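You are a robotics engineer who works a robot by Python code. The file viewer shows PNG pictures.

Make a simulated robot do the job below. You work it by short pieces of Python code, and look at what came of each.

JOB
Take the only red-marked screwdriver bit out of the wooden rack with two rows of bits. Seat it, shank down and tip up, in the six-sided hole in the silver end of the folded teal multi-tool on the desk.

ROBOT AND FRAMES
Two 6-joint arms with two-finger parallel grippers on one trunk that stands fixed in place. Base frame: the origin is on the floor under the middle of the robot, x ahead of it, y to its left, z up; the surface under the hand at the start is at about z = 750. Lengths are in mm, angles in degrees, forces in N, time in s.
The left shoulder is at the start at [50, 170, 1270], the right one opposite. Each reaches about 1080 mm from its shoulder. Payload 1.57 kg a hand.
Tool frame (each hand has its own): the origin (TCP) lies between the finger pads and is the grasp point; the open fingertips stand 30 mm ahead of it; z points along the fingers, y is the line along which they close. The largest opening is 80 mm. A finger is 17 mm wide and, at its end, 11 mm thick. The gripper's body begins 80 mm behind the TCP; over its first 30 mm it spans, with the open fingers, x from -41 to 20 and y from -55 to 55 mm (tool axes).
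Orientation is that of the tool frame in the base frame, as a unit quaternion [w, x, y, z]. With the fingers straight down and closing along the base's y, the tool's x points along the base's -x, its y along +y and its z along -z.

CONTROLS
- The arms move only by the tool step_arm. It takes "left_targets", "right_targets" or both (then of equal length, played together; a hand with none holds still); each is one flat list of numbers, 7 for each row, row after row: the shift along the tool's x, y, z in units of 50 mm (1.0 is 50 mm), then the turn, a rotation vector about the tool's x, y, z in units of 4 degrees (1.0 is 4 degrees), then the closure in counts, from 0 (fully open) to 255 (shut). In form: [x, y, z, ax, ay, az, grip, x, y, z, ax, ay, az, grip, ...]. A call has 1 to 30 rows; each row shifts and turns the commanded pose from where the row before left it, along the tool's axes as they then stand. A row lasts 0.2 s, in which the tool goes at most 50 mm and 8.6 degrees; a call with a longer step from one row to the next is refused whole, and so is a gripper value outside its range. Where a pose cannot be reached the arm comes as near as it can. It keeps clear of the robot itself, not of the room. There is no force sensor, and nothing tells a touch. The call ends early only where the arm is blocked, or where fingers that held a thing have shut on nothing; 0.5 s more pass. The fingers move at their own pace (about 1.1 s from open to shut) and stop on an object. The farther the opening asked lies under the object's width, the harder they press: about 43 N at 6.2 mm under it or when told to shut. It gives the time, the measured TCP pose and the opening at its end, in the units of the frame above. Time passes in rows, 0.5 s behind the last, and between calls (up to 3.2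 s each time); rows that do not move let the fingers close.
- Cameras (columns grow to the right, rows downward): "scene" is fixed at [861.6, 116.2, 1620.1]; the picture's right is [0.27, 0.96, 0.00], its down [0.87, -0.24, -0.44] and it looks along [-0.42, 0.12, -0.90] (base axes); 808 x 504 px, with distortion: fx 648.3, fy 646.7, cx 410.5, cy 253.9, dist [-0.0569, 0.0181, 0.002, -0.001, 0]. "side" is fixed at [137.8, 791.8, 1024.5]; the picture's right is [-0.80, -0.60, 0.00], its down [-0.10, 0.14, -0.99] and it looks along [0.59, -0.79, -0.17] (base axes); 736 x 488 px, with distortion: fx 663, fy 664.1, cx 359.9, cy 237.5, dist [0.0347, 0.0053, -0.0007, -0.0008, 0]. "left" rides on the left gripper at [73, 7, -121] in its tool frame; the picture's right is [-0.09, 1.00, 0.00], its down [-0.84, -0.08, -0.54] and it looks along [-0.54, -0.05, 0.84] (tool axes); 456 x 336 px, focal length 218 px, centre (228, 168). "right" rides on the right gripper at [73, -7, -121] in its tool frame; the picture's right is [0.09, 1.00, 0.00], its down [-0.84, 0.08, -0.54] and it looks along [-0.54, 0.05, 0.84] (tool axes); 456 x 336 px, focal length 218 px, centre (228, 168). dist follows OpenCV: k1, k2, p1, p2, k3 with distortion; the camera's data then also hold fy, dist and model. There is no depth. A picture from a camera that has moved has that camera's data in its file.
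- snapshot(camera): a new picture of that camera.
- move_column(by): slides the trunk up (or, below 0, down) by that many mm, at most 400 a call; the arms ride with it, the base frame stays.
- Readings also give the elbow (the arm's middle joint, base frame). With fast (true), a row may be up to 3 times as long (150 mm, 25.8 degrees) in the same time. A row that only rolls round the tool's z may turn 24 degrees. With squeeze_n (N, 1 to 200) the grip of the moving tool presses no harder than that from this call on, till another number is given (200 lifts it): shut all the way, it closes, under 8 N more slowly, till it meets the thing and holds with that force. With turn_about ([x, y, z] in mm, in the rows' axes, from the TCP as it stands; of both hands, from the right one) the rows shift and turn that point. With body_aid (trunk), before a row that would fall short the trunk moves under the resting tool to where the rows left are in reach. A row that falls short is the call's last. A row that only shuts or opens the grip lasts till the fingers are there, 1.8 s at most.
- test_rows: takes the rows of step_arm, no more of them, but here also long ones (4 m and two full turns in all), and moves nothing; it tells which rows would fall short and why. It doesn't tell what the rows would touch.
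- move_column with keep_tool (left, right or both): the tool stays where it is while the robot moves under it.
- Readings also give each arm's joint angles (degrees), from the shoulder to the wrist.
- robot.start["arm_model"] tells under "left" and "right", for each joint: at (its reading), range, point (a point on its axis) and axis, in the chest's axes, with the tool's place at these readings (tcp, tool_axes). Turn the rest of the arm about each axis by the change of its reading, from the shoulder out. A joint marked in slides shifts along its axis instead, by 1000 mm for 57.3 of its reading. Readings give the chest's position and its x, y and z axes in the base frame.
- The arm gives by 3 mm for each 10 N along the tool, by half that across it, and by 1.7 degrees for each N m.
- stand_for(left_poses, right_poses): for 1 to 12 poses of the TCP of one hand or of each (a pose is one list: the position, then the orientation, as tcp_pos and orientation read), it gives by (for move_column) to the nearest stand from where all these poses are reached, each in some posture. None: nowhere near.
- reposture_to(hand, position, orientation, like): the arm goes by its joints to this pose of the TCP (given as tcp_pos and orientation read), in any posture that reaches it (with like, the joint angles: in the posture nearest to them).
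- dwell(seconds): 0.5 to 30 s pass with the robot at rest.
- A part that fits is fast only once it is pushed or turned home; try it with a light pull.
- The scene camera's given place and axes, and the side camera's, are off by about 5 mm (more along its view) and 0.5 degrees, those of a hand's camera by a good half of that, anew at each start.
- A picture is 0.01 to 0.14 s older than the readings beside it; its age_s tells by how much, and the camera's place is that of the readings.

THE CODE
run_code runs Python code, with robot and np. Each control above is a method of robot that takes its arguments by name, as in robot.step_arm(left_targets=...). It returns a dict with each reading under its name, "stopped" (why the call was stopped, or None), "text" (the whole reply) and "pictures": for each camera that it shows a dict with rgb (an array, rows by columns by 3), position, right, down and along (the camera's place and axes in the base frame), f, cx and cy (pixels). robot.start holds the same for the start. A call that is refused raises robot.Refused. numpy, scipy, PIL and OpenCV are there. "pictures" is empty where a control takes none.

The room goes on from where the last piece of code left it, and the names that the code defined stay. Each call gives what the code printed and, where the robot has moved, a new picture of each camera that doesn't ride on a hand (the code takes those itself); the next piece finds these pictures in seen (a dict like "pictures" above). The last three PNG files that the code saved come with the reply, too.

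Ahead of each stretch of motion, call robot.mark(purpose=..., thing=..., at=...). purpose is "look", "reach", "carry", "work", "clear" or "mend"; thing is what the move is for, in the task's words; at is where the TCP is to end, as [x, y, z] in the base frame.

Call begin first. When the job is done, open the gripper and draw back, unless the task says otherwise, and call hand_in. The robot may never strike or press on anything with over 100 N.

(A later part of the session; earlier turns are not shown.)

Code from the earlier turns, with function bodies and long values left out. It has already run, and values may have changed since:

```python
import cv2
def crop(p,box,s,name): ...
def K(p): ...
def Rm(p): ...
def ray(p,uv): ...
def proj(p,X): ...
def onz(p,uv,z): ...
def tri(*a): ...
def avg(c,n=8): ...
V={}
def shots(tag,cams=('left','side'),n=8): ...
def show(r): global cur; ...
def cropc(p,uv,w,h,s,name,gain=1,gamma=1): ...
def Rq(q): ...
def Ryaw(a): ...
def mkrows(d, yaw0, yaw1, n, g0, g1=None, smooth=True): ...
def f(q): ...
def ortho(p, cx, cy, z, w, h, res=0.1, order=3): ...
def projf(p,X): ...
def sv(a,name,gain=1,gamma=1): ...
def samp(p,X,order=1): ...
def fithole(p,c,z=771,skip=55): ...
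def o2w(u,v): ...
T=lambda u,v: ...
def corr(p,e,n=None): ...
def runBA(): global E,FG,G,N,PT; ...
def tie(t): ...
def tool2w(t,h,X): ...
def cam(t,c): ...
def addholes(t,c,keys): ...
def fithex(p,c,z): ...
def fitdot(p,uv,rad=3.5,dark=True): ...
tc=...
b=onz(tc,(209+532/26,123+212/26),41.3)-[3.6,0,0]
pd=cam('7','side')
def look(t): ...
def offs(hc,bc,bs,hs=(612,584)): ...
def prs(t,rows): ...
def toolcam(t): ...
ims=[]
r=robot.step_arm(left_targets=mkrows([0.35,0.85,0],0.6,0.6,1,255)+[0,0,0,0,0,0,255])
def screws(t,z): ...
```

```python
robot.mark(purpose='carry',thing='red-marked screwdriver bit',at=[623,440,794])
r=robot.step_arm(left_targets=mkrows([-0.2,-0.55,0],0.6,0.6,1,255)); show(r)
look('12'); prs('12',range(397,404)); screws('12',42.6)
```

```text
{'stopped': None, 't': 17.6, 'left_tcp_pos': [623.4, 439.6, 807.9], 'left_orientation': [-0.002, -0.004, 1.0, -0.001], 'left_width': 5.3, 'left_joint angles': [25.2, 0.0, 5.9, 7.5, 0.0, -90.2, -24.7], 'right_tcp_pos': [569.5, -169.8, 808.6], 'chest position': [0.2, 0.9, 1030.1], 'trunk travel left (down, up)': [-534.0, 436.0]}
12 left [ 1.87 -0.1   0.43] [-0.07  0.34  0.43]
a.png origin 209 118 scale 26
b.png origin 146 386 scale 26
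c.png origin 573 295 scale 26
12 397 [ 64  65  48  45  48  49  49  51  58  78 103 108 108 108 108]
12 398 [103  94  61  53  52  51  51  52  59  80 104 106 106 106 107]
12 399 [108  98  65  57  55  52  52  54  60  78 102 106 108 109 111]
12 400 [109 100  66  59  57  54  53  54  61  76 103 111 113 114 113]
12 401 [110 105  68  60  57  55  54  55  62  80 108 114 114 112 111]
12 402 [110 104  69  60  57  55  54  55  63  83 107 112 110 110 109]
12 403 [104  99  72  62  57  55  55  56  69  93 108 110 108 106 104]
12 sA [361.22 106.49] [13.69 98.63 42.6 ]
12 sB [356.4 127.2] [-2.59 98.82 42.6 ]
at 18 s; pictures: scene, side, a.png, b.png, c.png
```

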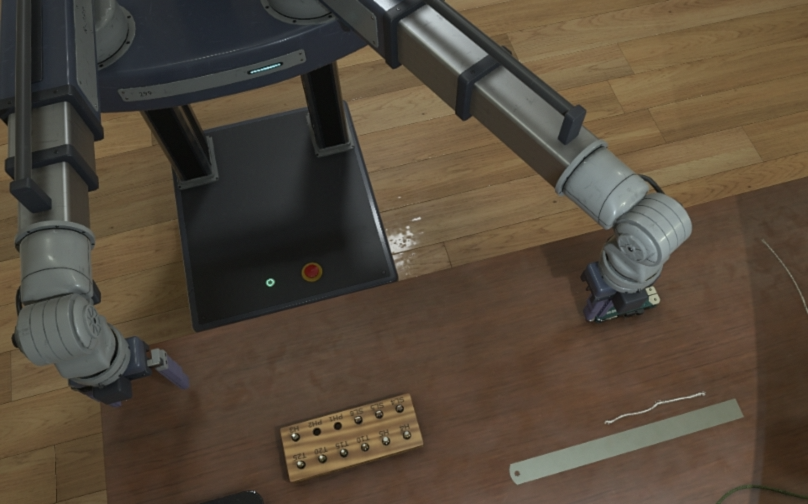

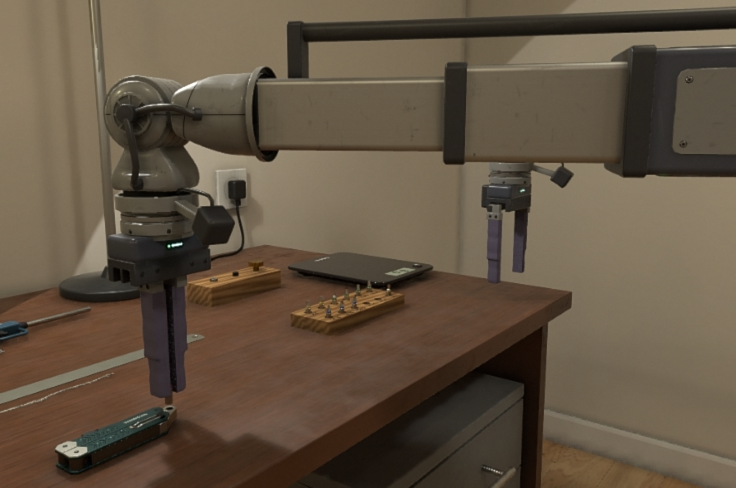

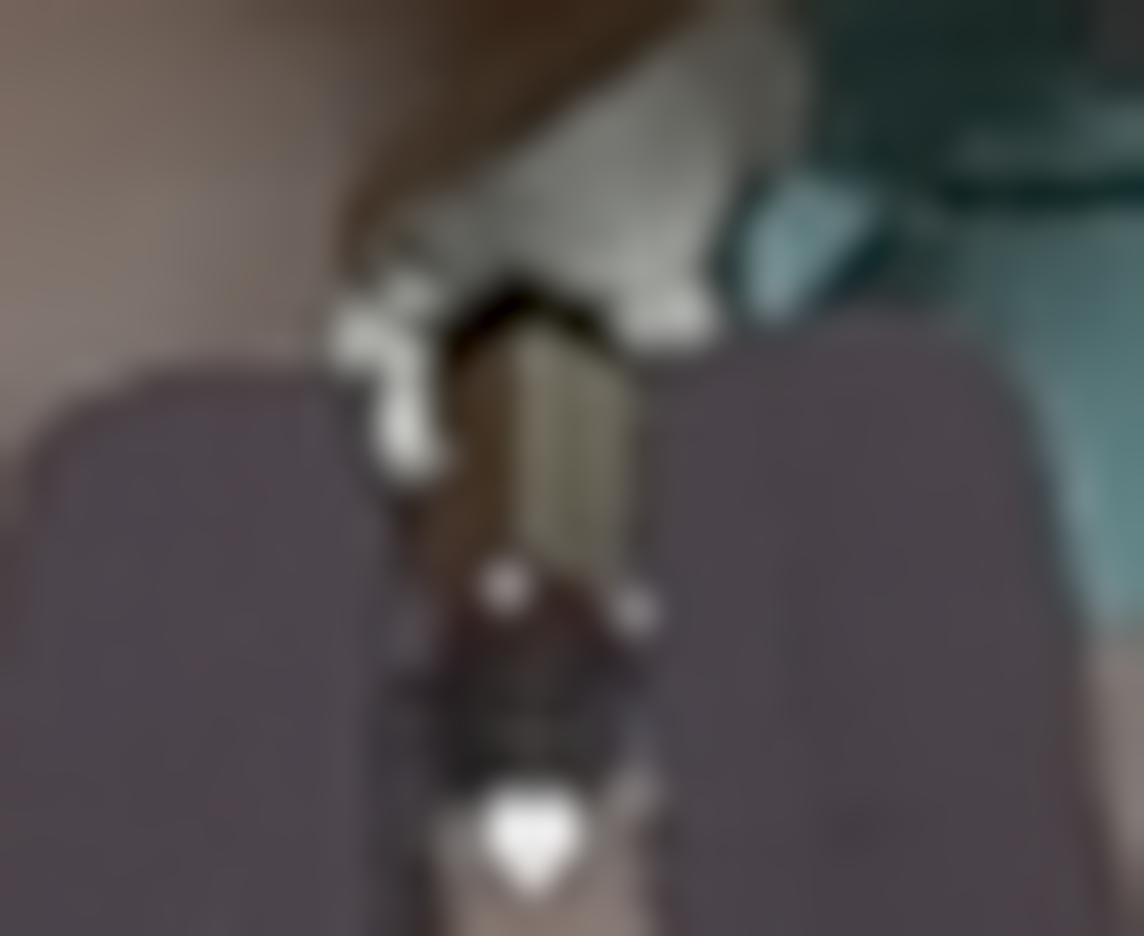

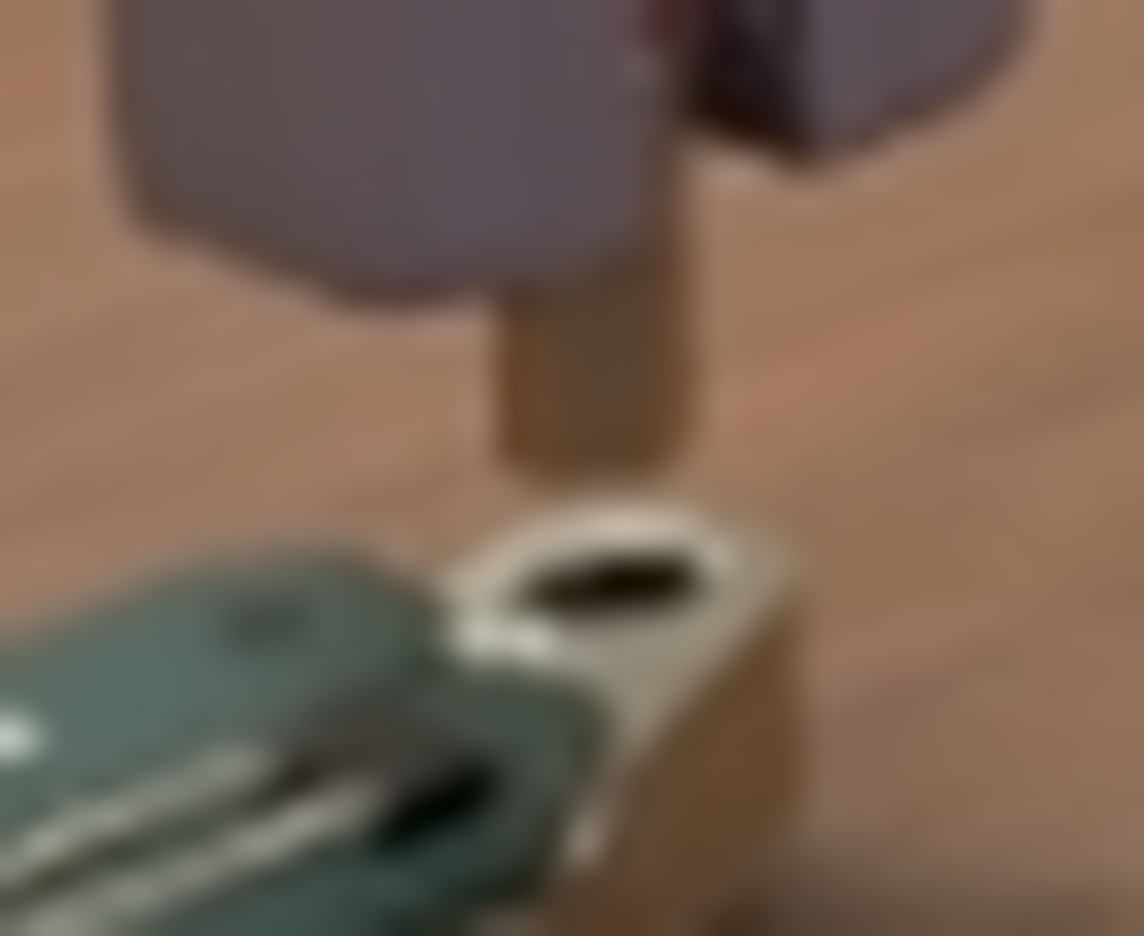

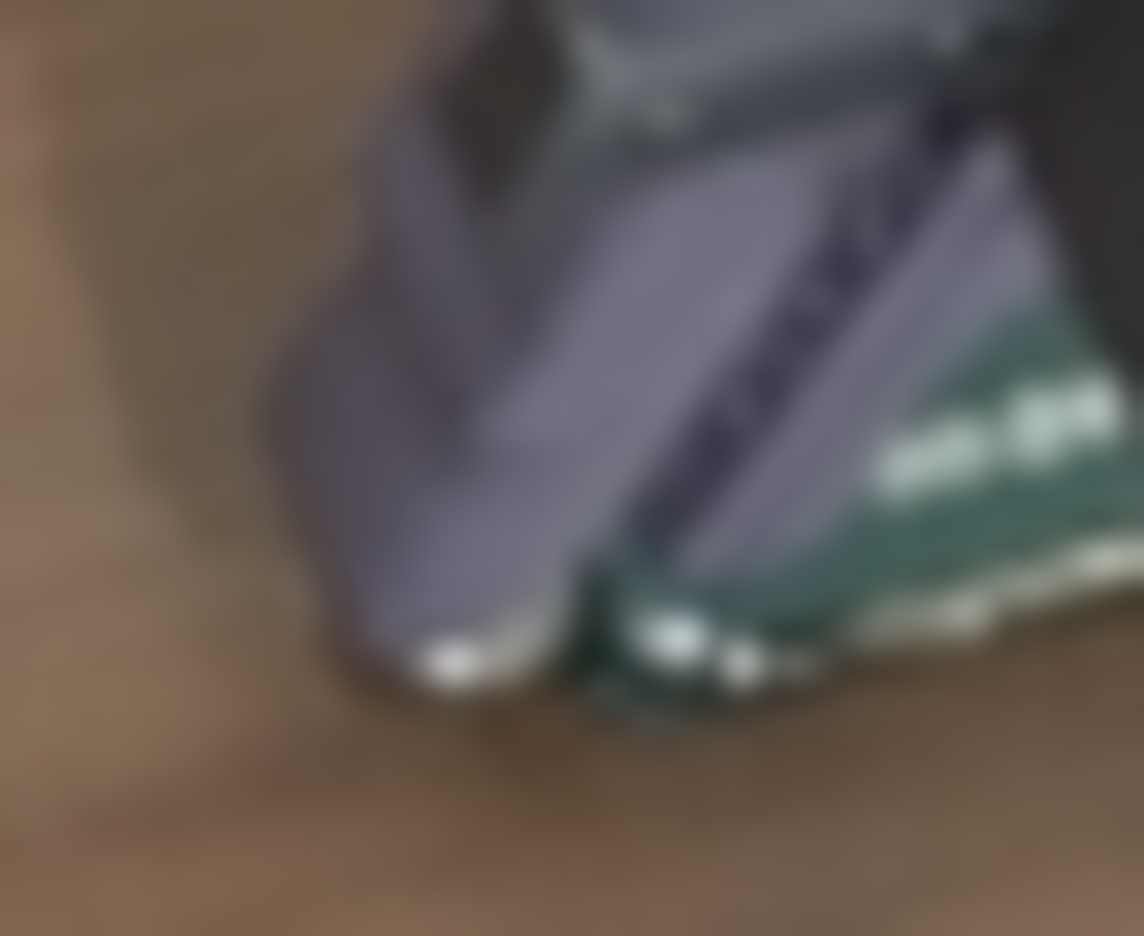

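```python
robot.mark(purpose='work',thing='red-marked screwdriver bit into the six-sided hole',at=[623,440,794])
r=robot.move_column(by=-7.5); show(r)
look('13'); screws('13',35.1)
def vshift(t0,t1,box):
    x0,y0,x1,y1=box
    a=V[t0]['side']['fl'].mean(2).astype(np.float32); c=V[t1]['side']['fl'].mean(2).astype(np.float32)
    tpl=a[y0:y1,x0:x1]; m=cv2.matchTemplate(c[y0-20:y1+25,x0-8:x1+8],tpl,cv2.TM_CCOEFF_NORMED); j,i=np.unravel_index(m.argmax(),m.shape)
    W=np.array([[1,0,x0-8+i],[0,1,y0-20+j]],np.float32)
    cc,W=cv2.findTransformECC(tpl,c,W,cv2.MOTION_TRANSLATION,(3,100,1e-5),None,1)
    return (W[:,2]-(x0,y0)).round(2),round(cc,3)
def track(t):
    print('fingers',vshift('12',t,(140,335,190,385)),'body',vshift('12',t,(120,240,200,285)),'shoulder',vshift('12',t,(610,60,700,170)))
    print('tool rear',vshift('12',t,(52,436,95,462)),'tool front',vshift('12',t,(122,416,150,434)))
track('13'); print('px/mm',projf(pd,[623,440,800])-projf(pd,[623,440,801]))
```

```text
{'stopped': None, 't': 18.5, 'left_tcp_pos': [623.0, 438.1, 802.1], 'left_orientation': [-0.001, -0.004, 1.0, -0.002], 'left_width': 5.3, 'left_joint angles': [25.2, 0.0, 5.9, 7.4, 0.2, -90.2, -24.7], 'right_tcp_pos': [569.4, -170.6, 801.5], 'chest position': [-0.5, -0.7, 1020.5], 'trunk travel left (down, up)': [-526.0, 444.0]}
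13 left [ 0.51 -0.1   0.43] [-0.26  0.12  0.44]
a.png origin 209 118 scale 26
b.png origin 146 386 scale 26
c.png origin 573 295 scale 26
13 sA [365.01 102.28] [19.19 96.12 35.1 ]
13 sB [358.88 126.25] [ 1.49 96.04 35.1 ]
fingers (array([ 2.59, -0.51]), 0.964) body (array([2.93, 7.12]), 0.922) shoulder (array([ 0.43, 10.32]), 0.994)
tool rear (array([  2.49, -13.93]), 0.936) tool front (array([ 2.89, -5.02]), 0.759)
px/mm [[0.05 1.05]]
at 19 s; pictures: scene, side, a.png, b.png, c.png
```

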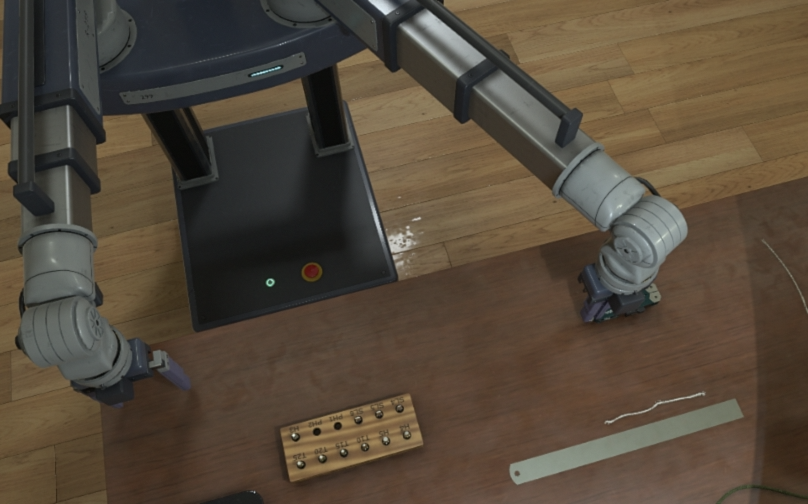

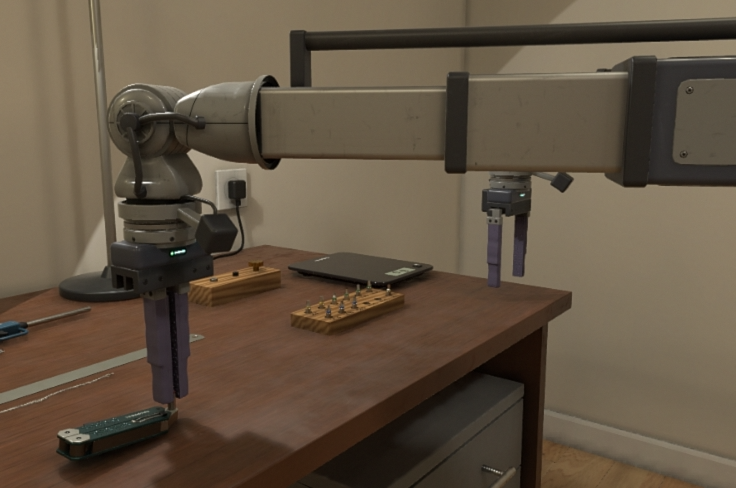

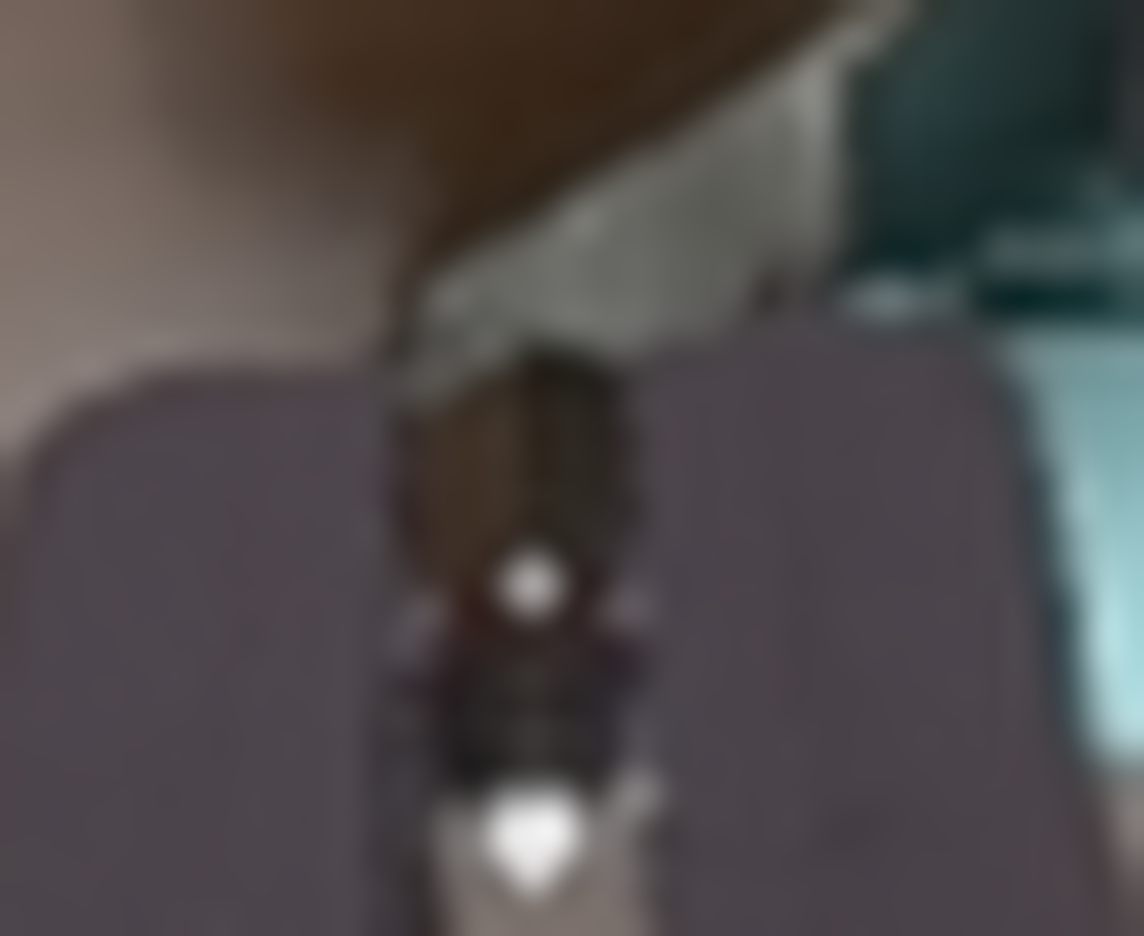

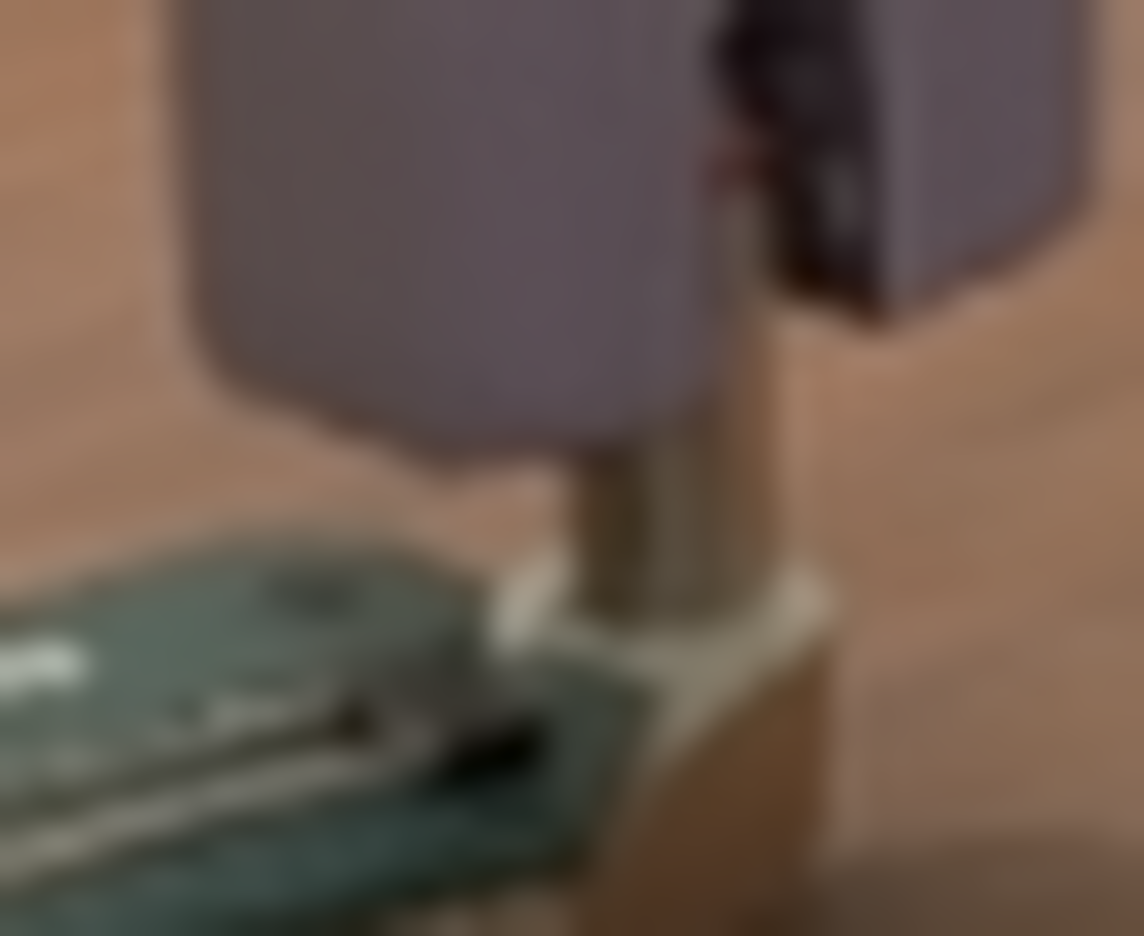

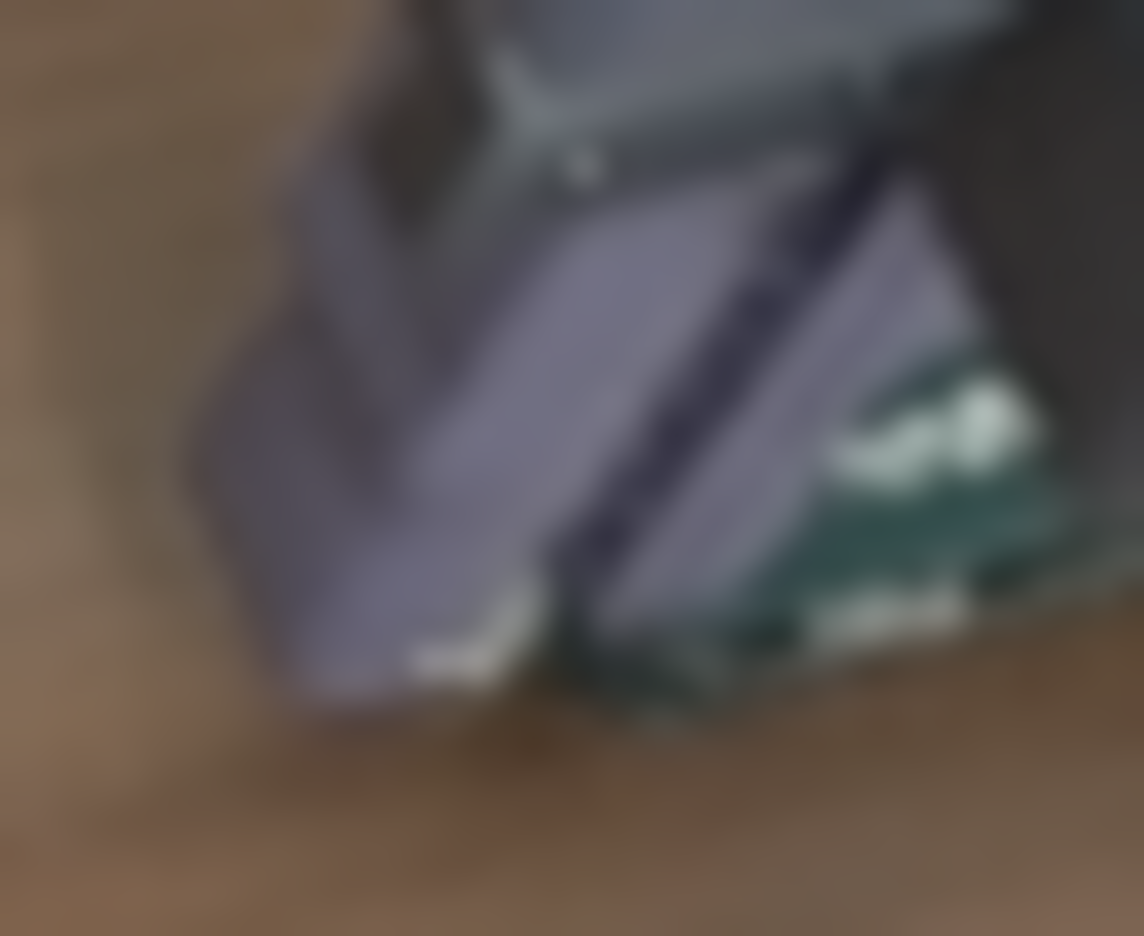

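```python
robot.mark(purpose='mend',thing='red-marked screwdriver bit',at=[623,439,805])
r=robot.move_column(by=4.5); show(r)
look('14'); screws('14',39.6)
def track(t):
    print('fingers',vshift('12',t,(140,345,190,393)),'body',vshift('12',t,(120,240,200,285)),'wrist',vshift('12',t,(100,70,200,150)),'shoulder',vshift('12',t,(610,60,700,170)))
    print('tool rear',vshift('12',t,(52,436,95,462)),'tool front',vshift('12',t,(122,416,150,434)))
for t in ['9','10','11','13','14']: print(t); track(t)
```

```text
{'stopped': None, 't': 19.2, 'left_tcp_pos': [622.7, 439.7, 803.6], 'left_orientation': [-0.002, -0.004, 1.0, -0.001], 'left_width': 5.3, 'left_joint angles': [25.1, 0.0, 5.9, 7.5, 0.0, -90.2, -24.6], 'right_tcp_pos': [569.2, -169.7, 804.8], 'chest position': [0.2, 0.4, 1024.2], 'trunk travel left (down, up)': [-531.0, 439.0]}
14 left [ 1.25  0.49 -0.29] [-0.12  0.34  0.52]
a.png origin 209 118 scale 26
b.png origin 146 386 scale 26
c.png origin 573 295 scale 26
14 sA [365.04 108.25] [13.21 99.94 39.6 ]
14 sB [359.93 129.17] [ -3.09 100.12  39.6 ]
9
fingers (array([ 2.67, -0.72]), 0.992) body (array([ 2.7 , -0.12]), 0.988) wrist (array([2.81, 0.44]), 0.982) shoulder (array([-0.54,  0.42]), 0.993)
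tool rear (array([0.01, 0.  ]), 1.0) tool front (array([ 0., -0.]), 1.0)
10
fingers (array([ 1.6 , -0.46]), 0.993) body (array([ 1.59, -0.12]), 0.992) wrist (array([1.59, 0.03]), 0.994) shoulder (array([-0.13, -0.01]), 0.998)
tool rear (array([ 0., -0.]), 1.0) tool front (array([ 0., -0.]), 1.0)
11
fingers (array([-0.43,  0.19]), 0.994) body (array([-0.37,  0.13]), 0.993) wrist (array([-0.44, -0.01]), 0.997) shoulder (array([ 0.14, -0.03]), 0.998)
tool rear (array([-0.,  0.]), 1.0) tool front (array([ 0., -0.]), 1.0)
13
fingers (array([2.87, 5.85]), 0.957) body (array([2.93, 7.12]), 0.922) wrist (array([3.18, 8.35]), 0.977) shoulder (array([ 0.43, 10.32]), 0.994)
tool rear (array([  2.49, -13.93]), 0.936) tool front (array([ 2.89, -5.02]), 0.759)
14
fingers (array([1.05, 3.17]), 0.971) body (array([1.09, 4.13]), 0.955) wrist (array([1.08, 4.79]), 0.993) shoulder (array([-0.75,  5.6 ]), 0.995)
tool rear (array([-0.11,  0.02]), 0.999) tool front (array([0.05, 0.13]), 0.976)
at 19 s; pictures: scene, side, a.png, b.png, c.png
```

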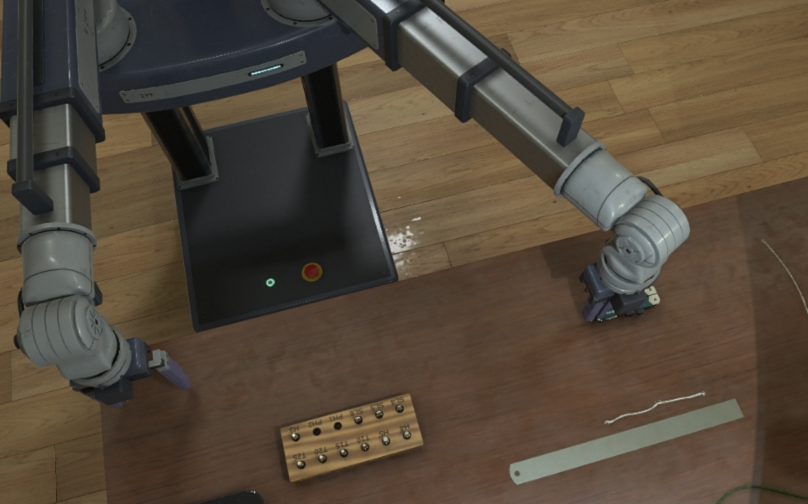

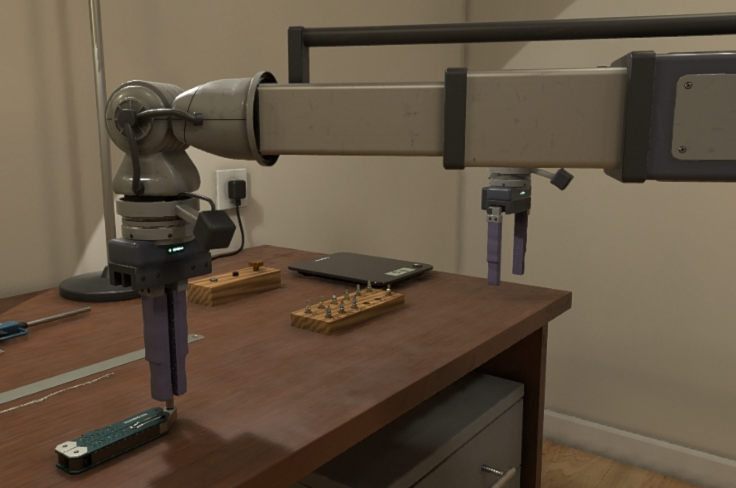

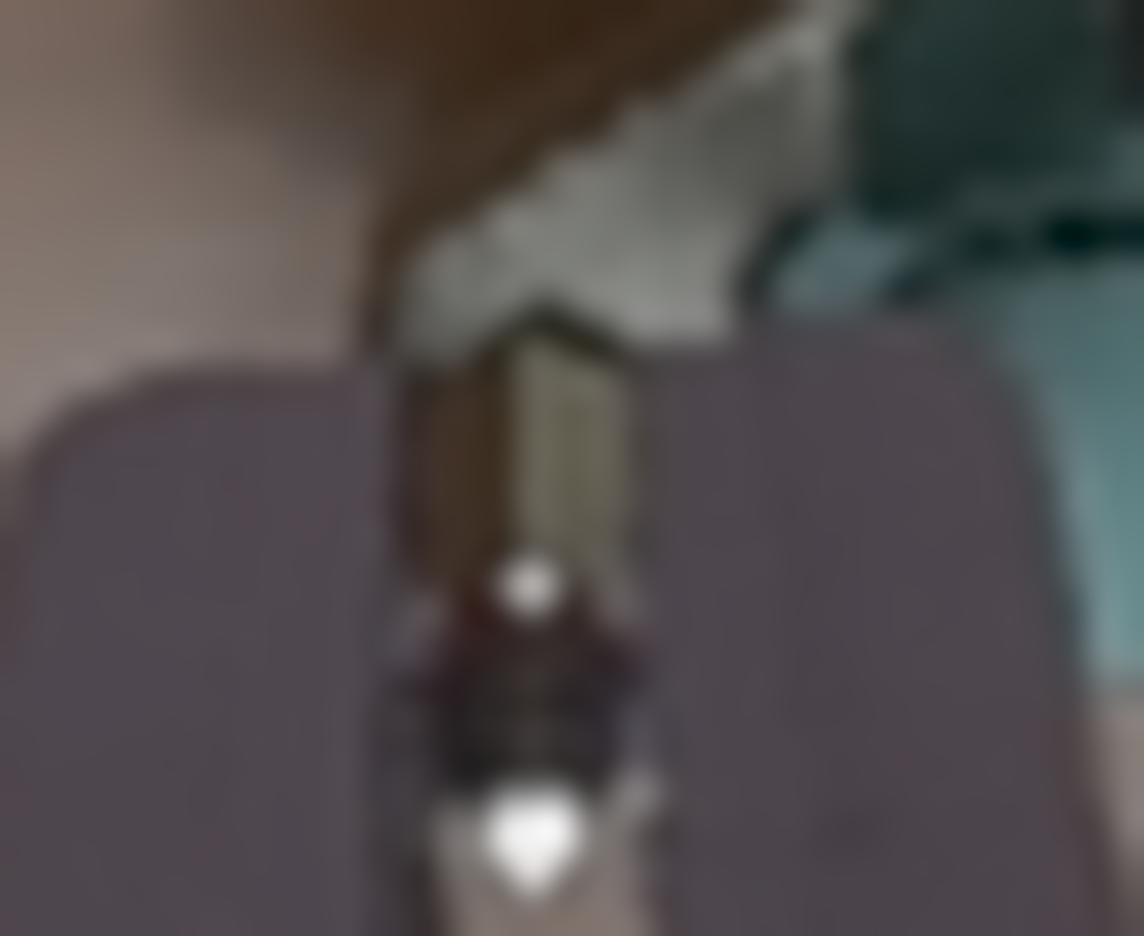

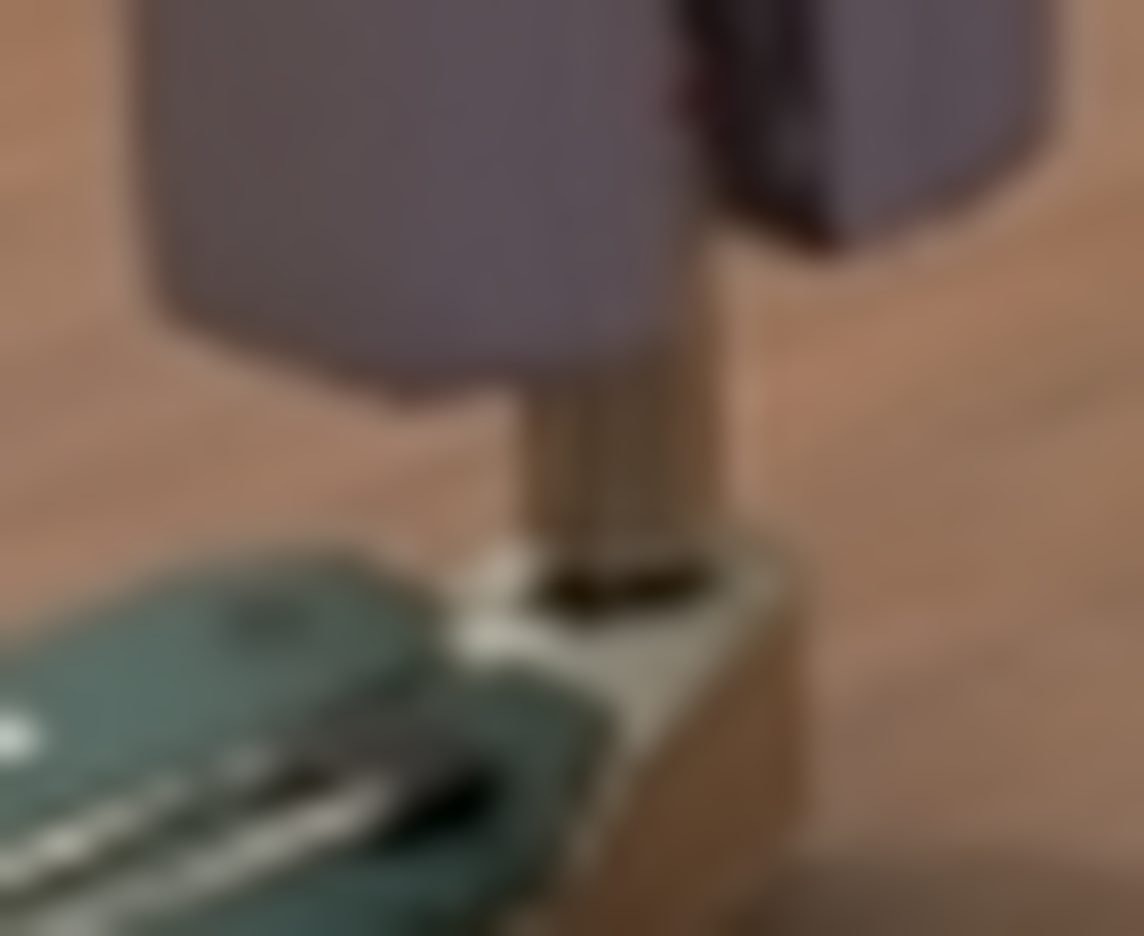

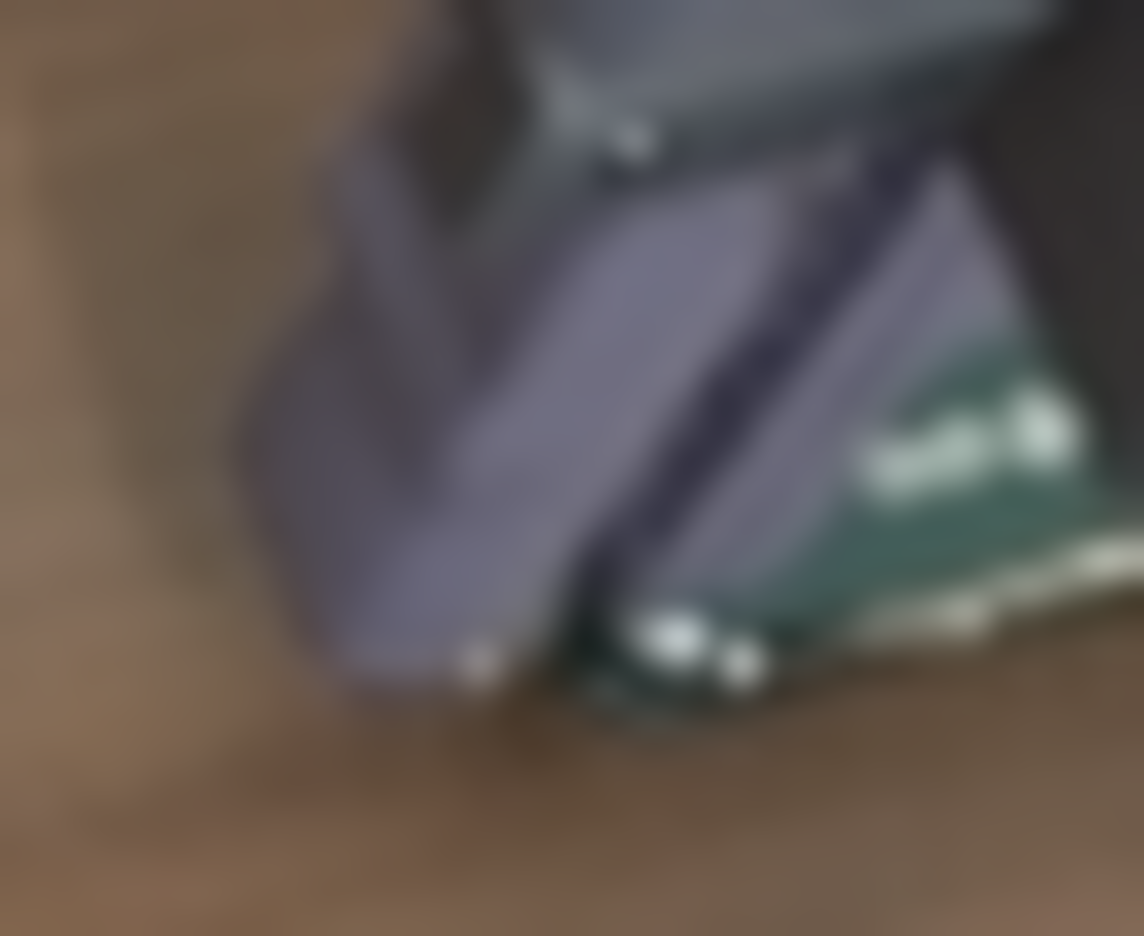

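```python
o=np.array([209,118])
for z in (41.3,26.3):
    print(z,[((projf(tc,[3.666*np.cos(k),3.666*np.sin(k),z])[0]-o)*26).round().tolist() for k in np.radians([-120,-60,0,60,120])])
print((projf(tc,[0,0,16.3])[0]-o)*26)
for t in ['6','7','14']:
    print(t); print(V[t]['left']['fl'][128:138,222:237].mean(2).round().astype(int))
print(V['14']['side']['fl'][400:412,163:177].mean(2).round().astype(int))
print(V['0']['side']['fl'][404:412,163:177].mean(2).round().astype(int))
print(offs((548,305),(526,335),(621,545),(613,585)))
```

```text
41.3 [[431.0, 514.0], [419.0, 402.0], [519.0, 337.0], [630.0, 385.0], [639.0, 497.0]]
26.3 [[427.0, 740.0], [415.0, 623.0], [523.0, 554.0], [642.0, 604.0], [652.0, 722.0]]
[537.24 842.06]
6
[[81 82 86 83 56 36 28 27 27 33 43 61 81 84 82]
 [88 88 90 92 85 79 67 66 66 74 89 90 90 92 91]
 [94 93 94 94 92 93 93 93 95 95 99 95 88 89 83]
 [89 87 96 95 92 89 75 66 78 91 96 72 44 42 39]
 [42 57 94 92 76 60 55 54 58 64 73 54 26 22 24]
 [22 42 85 76 56 50 52 57 56 56 59 46 27 27 28]
 [28 41 75 64 52 51 52 56 57 57 58 45 27 27 28]
 [30 33 54 58 52 51 52 56 56 56 56 46 28 27 28]
 [31 26 29 48 50 50 51 53 54 54 56 47 28 26 28]
 [31 27 19 43 49 48 49 52 51 51 52 44 29 27 28]]
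7
[[103 104 105 106 106 106 106 106 103  97  92  91  93  94  95]
 [106 106 106 108 108 109 111 111 106  99  93  93  95  97  98]
 [108 108 109 109 111 113 112 110 107 101  97  92  88  89  85]
 [101 101 113 112 111 109  82  61  76  92  95  72  52  50  49]
 [ 53  67 114 111  87  62  45  35  41  51  62  53  42  42  43]
 [ 39  56 106  87  52  38  39  37  36  35  39  41  44  45  45]
 [ 43  55  96  69  39  38  41  37  37  37  37  41  45  45  45]
 [ 46  47  69  59  40  39  40  36  36  37  37  41  45  45  45]
 [ 46  40  35  38  38  38  39  36  36  36  37  42  45  45  45]
 [ 47  40  26  33  37  37  37  35  35  35  35  39  44  45  45]]
14
[[ 60  32  38  64  77  75  84  88  90  94  95  99  95  94  83]
 [ 53  30  40  61  76  78  78  59  59  86  99 107 103 101  85]
 [ 52  27  43  59  64  61  40  25  21  36  64  97  99  97  86]
 [ 50  33  39  46  48  30  26  48  39  25  27  47  54  54  52]
 [ 46  44  30  24  28  21  29  60  63  62  49  37  40  42  43]
 [ 46  45  27  22  25  23  30  60  62  63  61  44  43  44  45]
 [ 46  44  26  25  26  23  30  60  61  60  61  43  43  44  44]
 [ 46  43  28  26  26  23  31  61  61  61  61  42  42  44  44]
 [ 47  43  27  26  26  23  32  61  60  59  59  45  42  44  44]
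 [ 46  41  25  25  26  24  31  60  60  57  57  45  43  44  44]]
[[ 40  42  41  36  36  34  36  35  36  42  56  83  84  84]
 [ 60  68  64  39  36  33  35  35  35  42  55  85  84  82]
 [ 83  82  72  42  39  33  35  36  36  42  53  81  81  81]
 [ 78  78  70  46  40  34  36  36  37  43  53  81  81  79]
 [ 76  79  73  47  40  34  37  37  37  43  53  79  79  77]
 [ 79  81  73  46  37  33  38  38  38  44  53  73  77  76]
 [ 78  81  77  53  37  33  39  39  39  45  54  62  68  72]
 [ 79  91 100  72  40  32  40  38  36  34  47  60  63  65]
 [ 84  99 100  56  18  12  20  14  12  19  40  62  67  62]
 [ 72  97  90  56  31  18  26  32  37  48  62  62  57  54]
 [ 77 114 114 101  78  62  68  73  75  75  70  57  47  49]
 [ 53  74  69  73  83  85  85  84  80  76  61  46  42  49]]
[[ 78  81  83  84  84  84  83  84  83  83  80  80  79  79]
 [ 82  82  84  88  94 101 107 110 110 107  97  90  81  77]
 [ 83  90 107 121 129 134 137 136 131 133 144 130 111  85]
 [ 97 123 138 123 105  82  56  49  52 105 186 151 134 101]
 [124 141 119  64  33  21   9   9  17  60 128 139 125  90]
 [102 140 113  82  53  49  56  64  75 108 137 129  89  64]
 [103 156 154 165 131 122 126 131 138 143 134  92  52  54]
 [ 66  96 100 121 129 141 142 140 139 133  94  53  41  56]]
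(array([-0.41,  0.71, -1.14]), array([0.04, 0.06, 0.06, 0.02]))
at 19 s; pictures: none, as the robot has not moved
```

```python
robot.mark(purpose='mend',thing='red-marked screwdriver bit',at=[623,440,804])
r=robot.step_arm(left_targets=mkrows([-0.28,0.5,0],0.6,0.6,1,255)); show(r)
def rep(t,z):
    look(t); screws(t,z); track(t)
    print(V[t]['left']['fl'][127:135,222:237].mean(2).round().astype(int))
    print(V[t]['side']['fl'][403:412,163:177].mean(2).round().astype(int))
rep('15',39.6)
```

```text
{'stopped': None, 't': 19.7, 'left_tcp_pos': [622.5, 439.9, 805.3], 'left_orientation': [-0.002, -0.004, 1.0, -0.001], 'left_width': 5.3, 'left_joint angles': [25.2, 0.0, 5.9, 7.4, 0.0, -90.2, -24.7], 'right_tcp_pos': [568.3, -169.8, 804.7], 'chest position': [0.5, 0.6, 1024.5], 'trunk travel left (down, up)': [-531.0, 439.0]}
15 left [0.75 0.31 1.04] [-0.04  0.19  0.53]
a.png origin 209 118 scale 26
b.png origin 146 386 scale 26
c.png origin 573 295 scale 26
15 sA [364.44 108.47] [13.08 99.54 39.6 ]
15 sB [359.26 129.41] [-3.24 99.66 39.6 ]
fingers (array([1.29, 2.6 ]), 0.972) body (array([1.31, 3.44]), 0.958) wrist (array([1.31, 3.93]), 0.991) shoulder (array([-0.43,  4.64]), 0.995)
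tool rear (array([-0.11,  0.02]), 0.999) tool front (array([0.05, 0.11]), 0.976)
[[ 58  32  24  33  47  73  98 103 100  98  97  91  86  87  84]
 [ 59  31  35  62  75  90 102 103 102 102 101  97  94  95  82]
 [ 51  29  53  74  81  91  97  85  94 104 107 106 100  98  74]
 [ 48  28  55  78  79  71  67  43  42  63  96 112  97  92  73]
 [ 47  34  54  76  62  34  33  47  38  31  45  61  53  52  48]
 [ 44  43  45  41  29  19  28  60  62  60  47  36  38  39  41]
 [ 45  44  30  22  23  22  29  60  61  62  59  43  41  42  43]
 [ 46  42  25  24  25  23  30  60  60  60  60  44  41  42  43]]
[[ 78  77  72  53  41  28  36  37  38  41  53  77  81  79]
 [ 76  79  77  57  42  30  37  38  37  39  55  75  79  77]
 [ 80  81  77  57  41  32  37  38  38  39  58  74  77  77]
 [ 78  82  83  67  50  36  39  39  39  42  60  67  70  74]
 [ 79  95 111  98  80  44  34  28  25  31  52  65  66  67]
 [ 87 105 105  62  29   9   7   7  10  21  44  67  70  63]
 [ 76 103  96  61  33  18  25  32  38  51  66  67  60  54]
 [ 82 122 122 111  86  66  70  75  76  78  72  60  48  50]
 [ 55  78  73  80  92  90  88  86  82  78  62  47  42  50]]
at 20 s; pictures: scene, side, a.png, b.png, c.png
```

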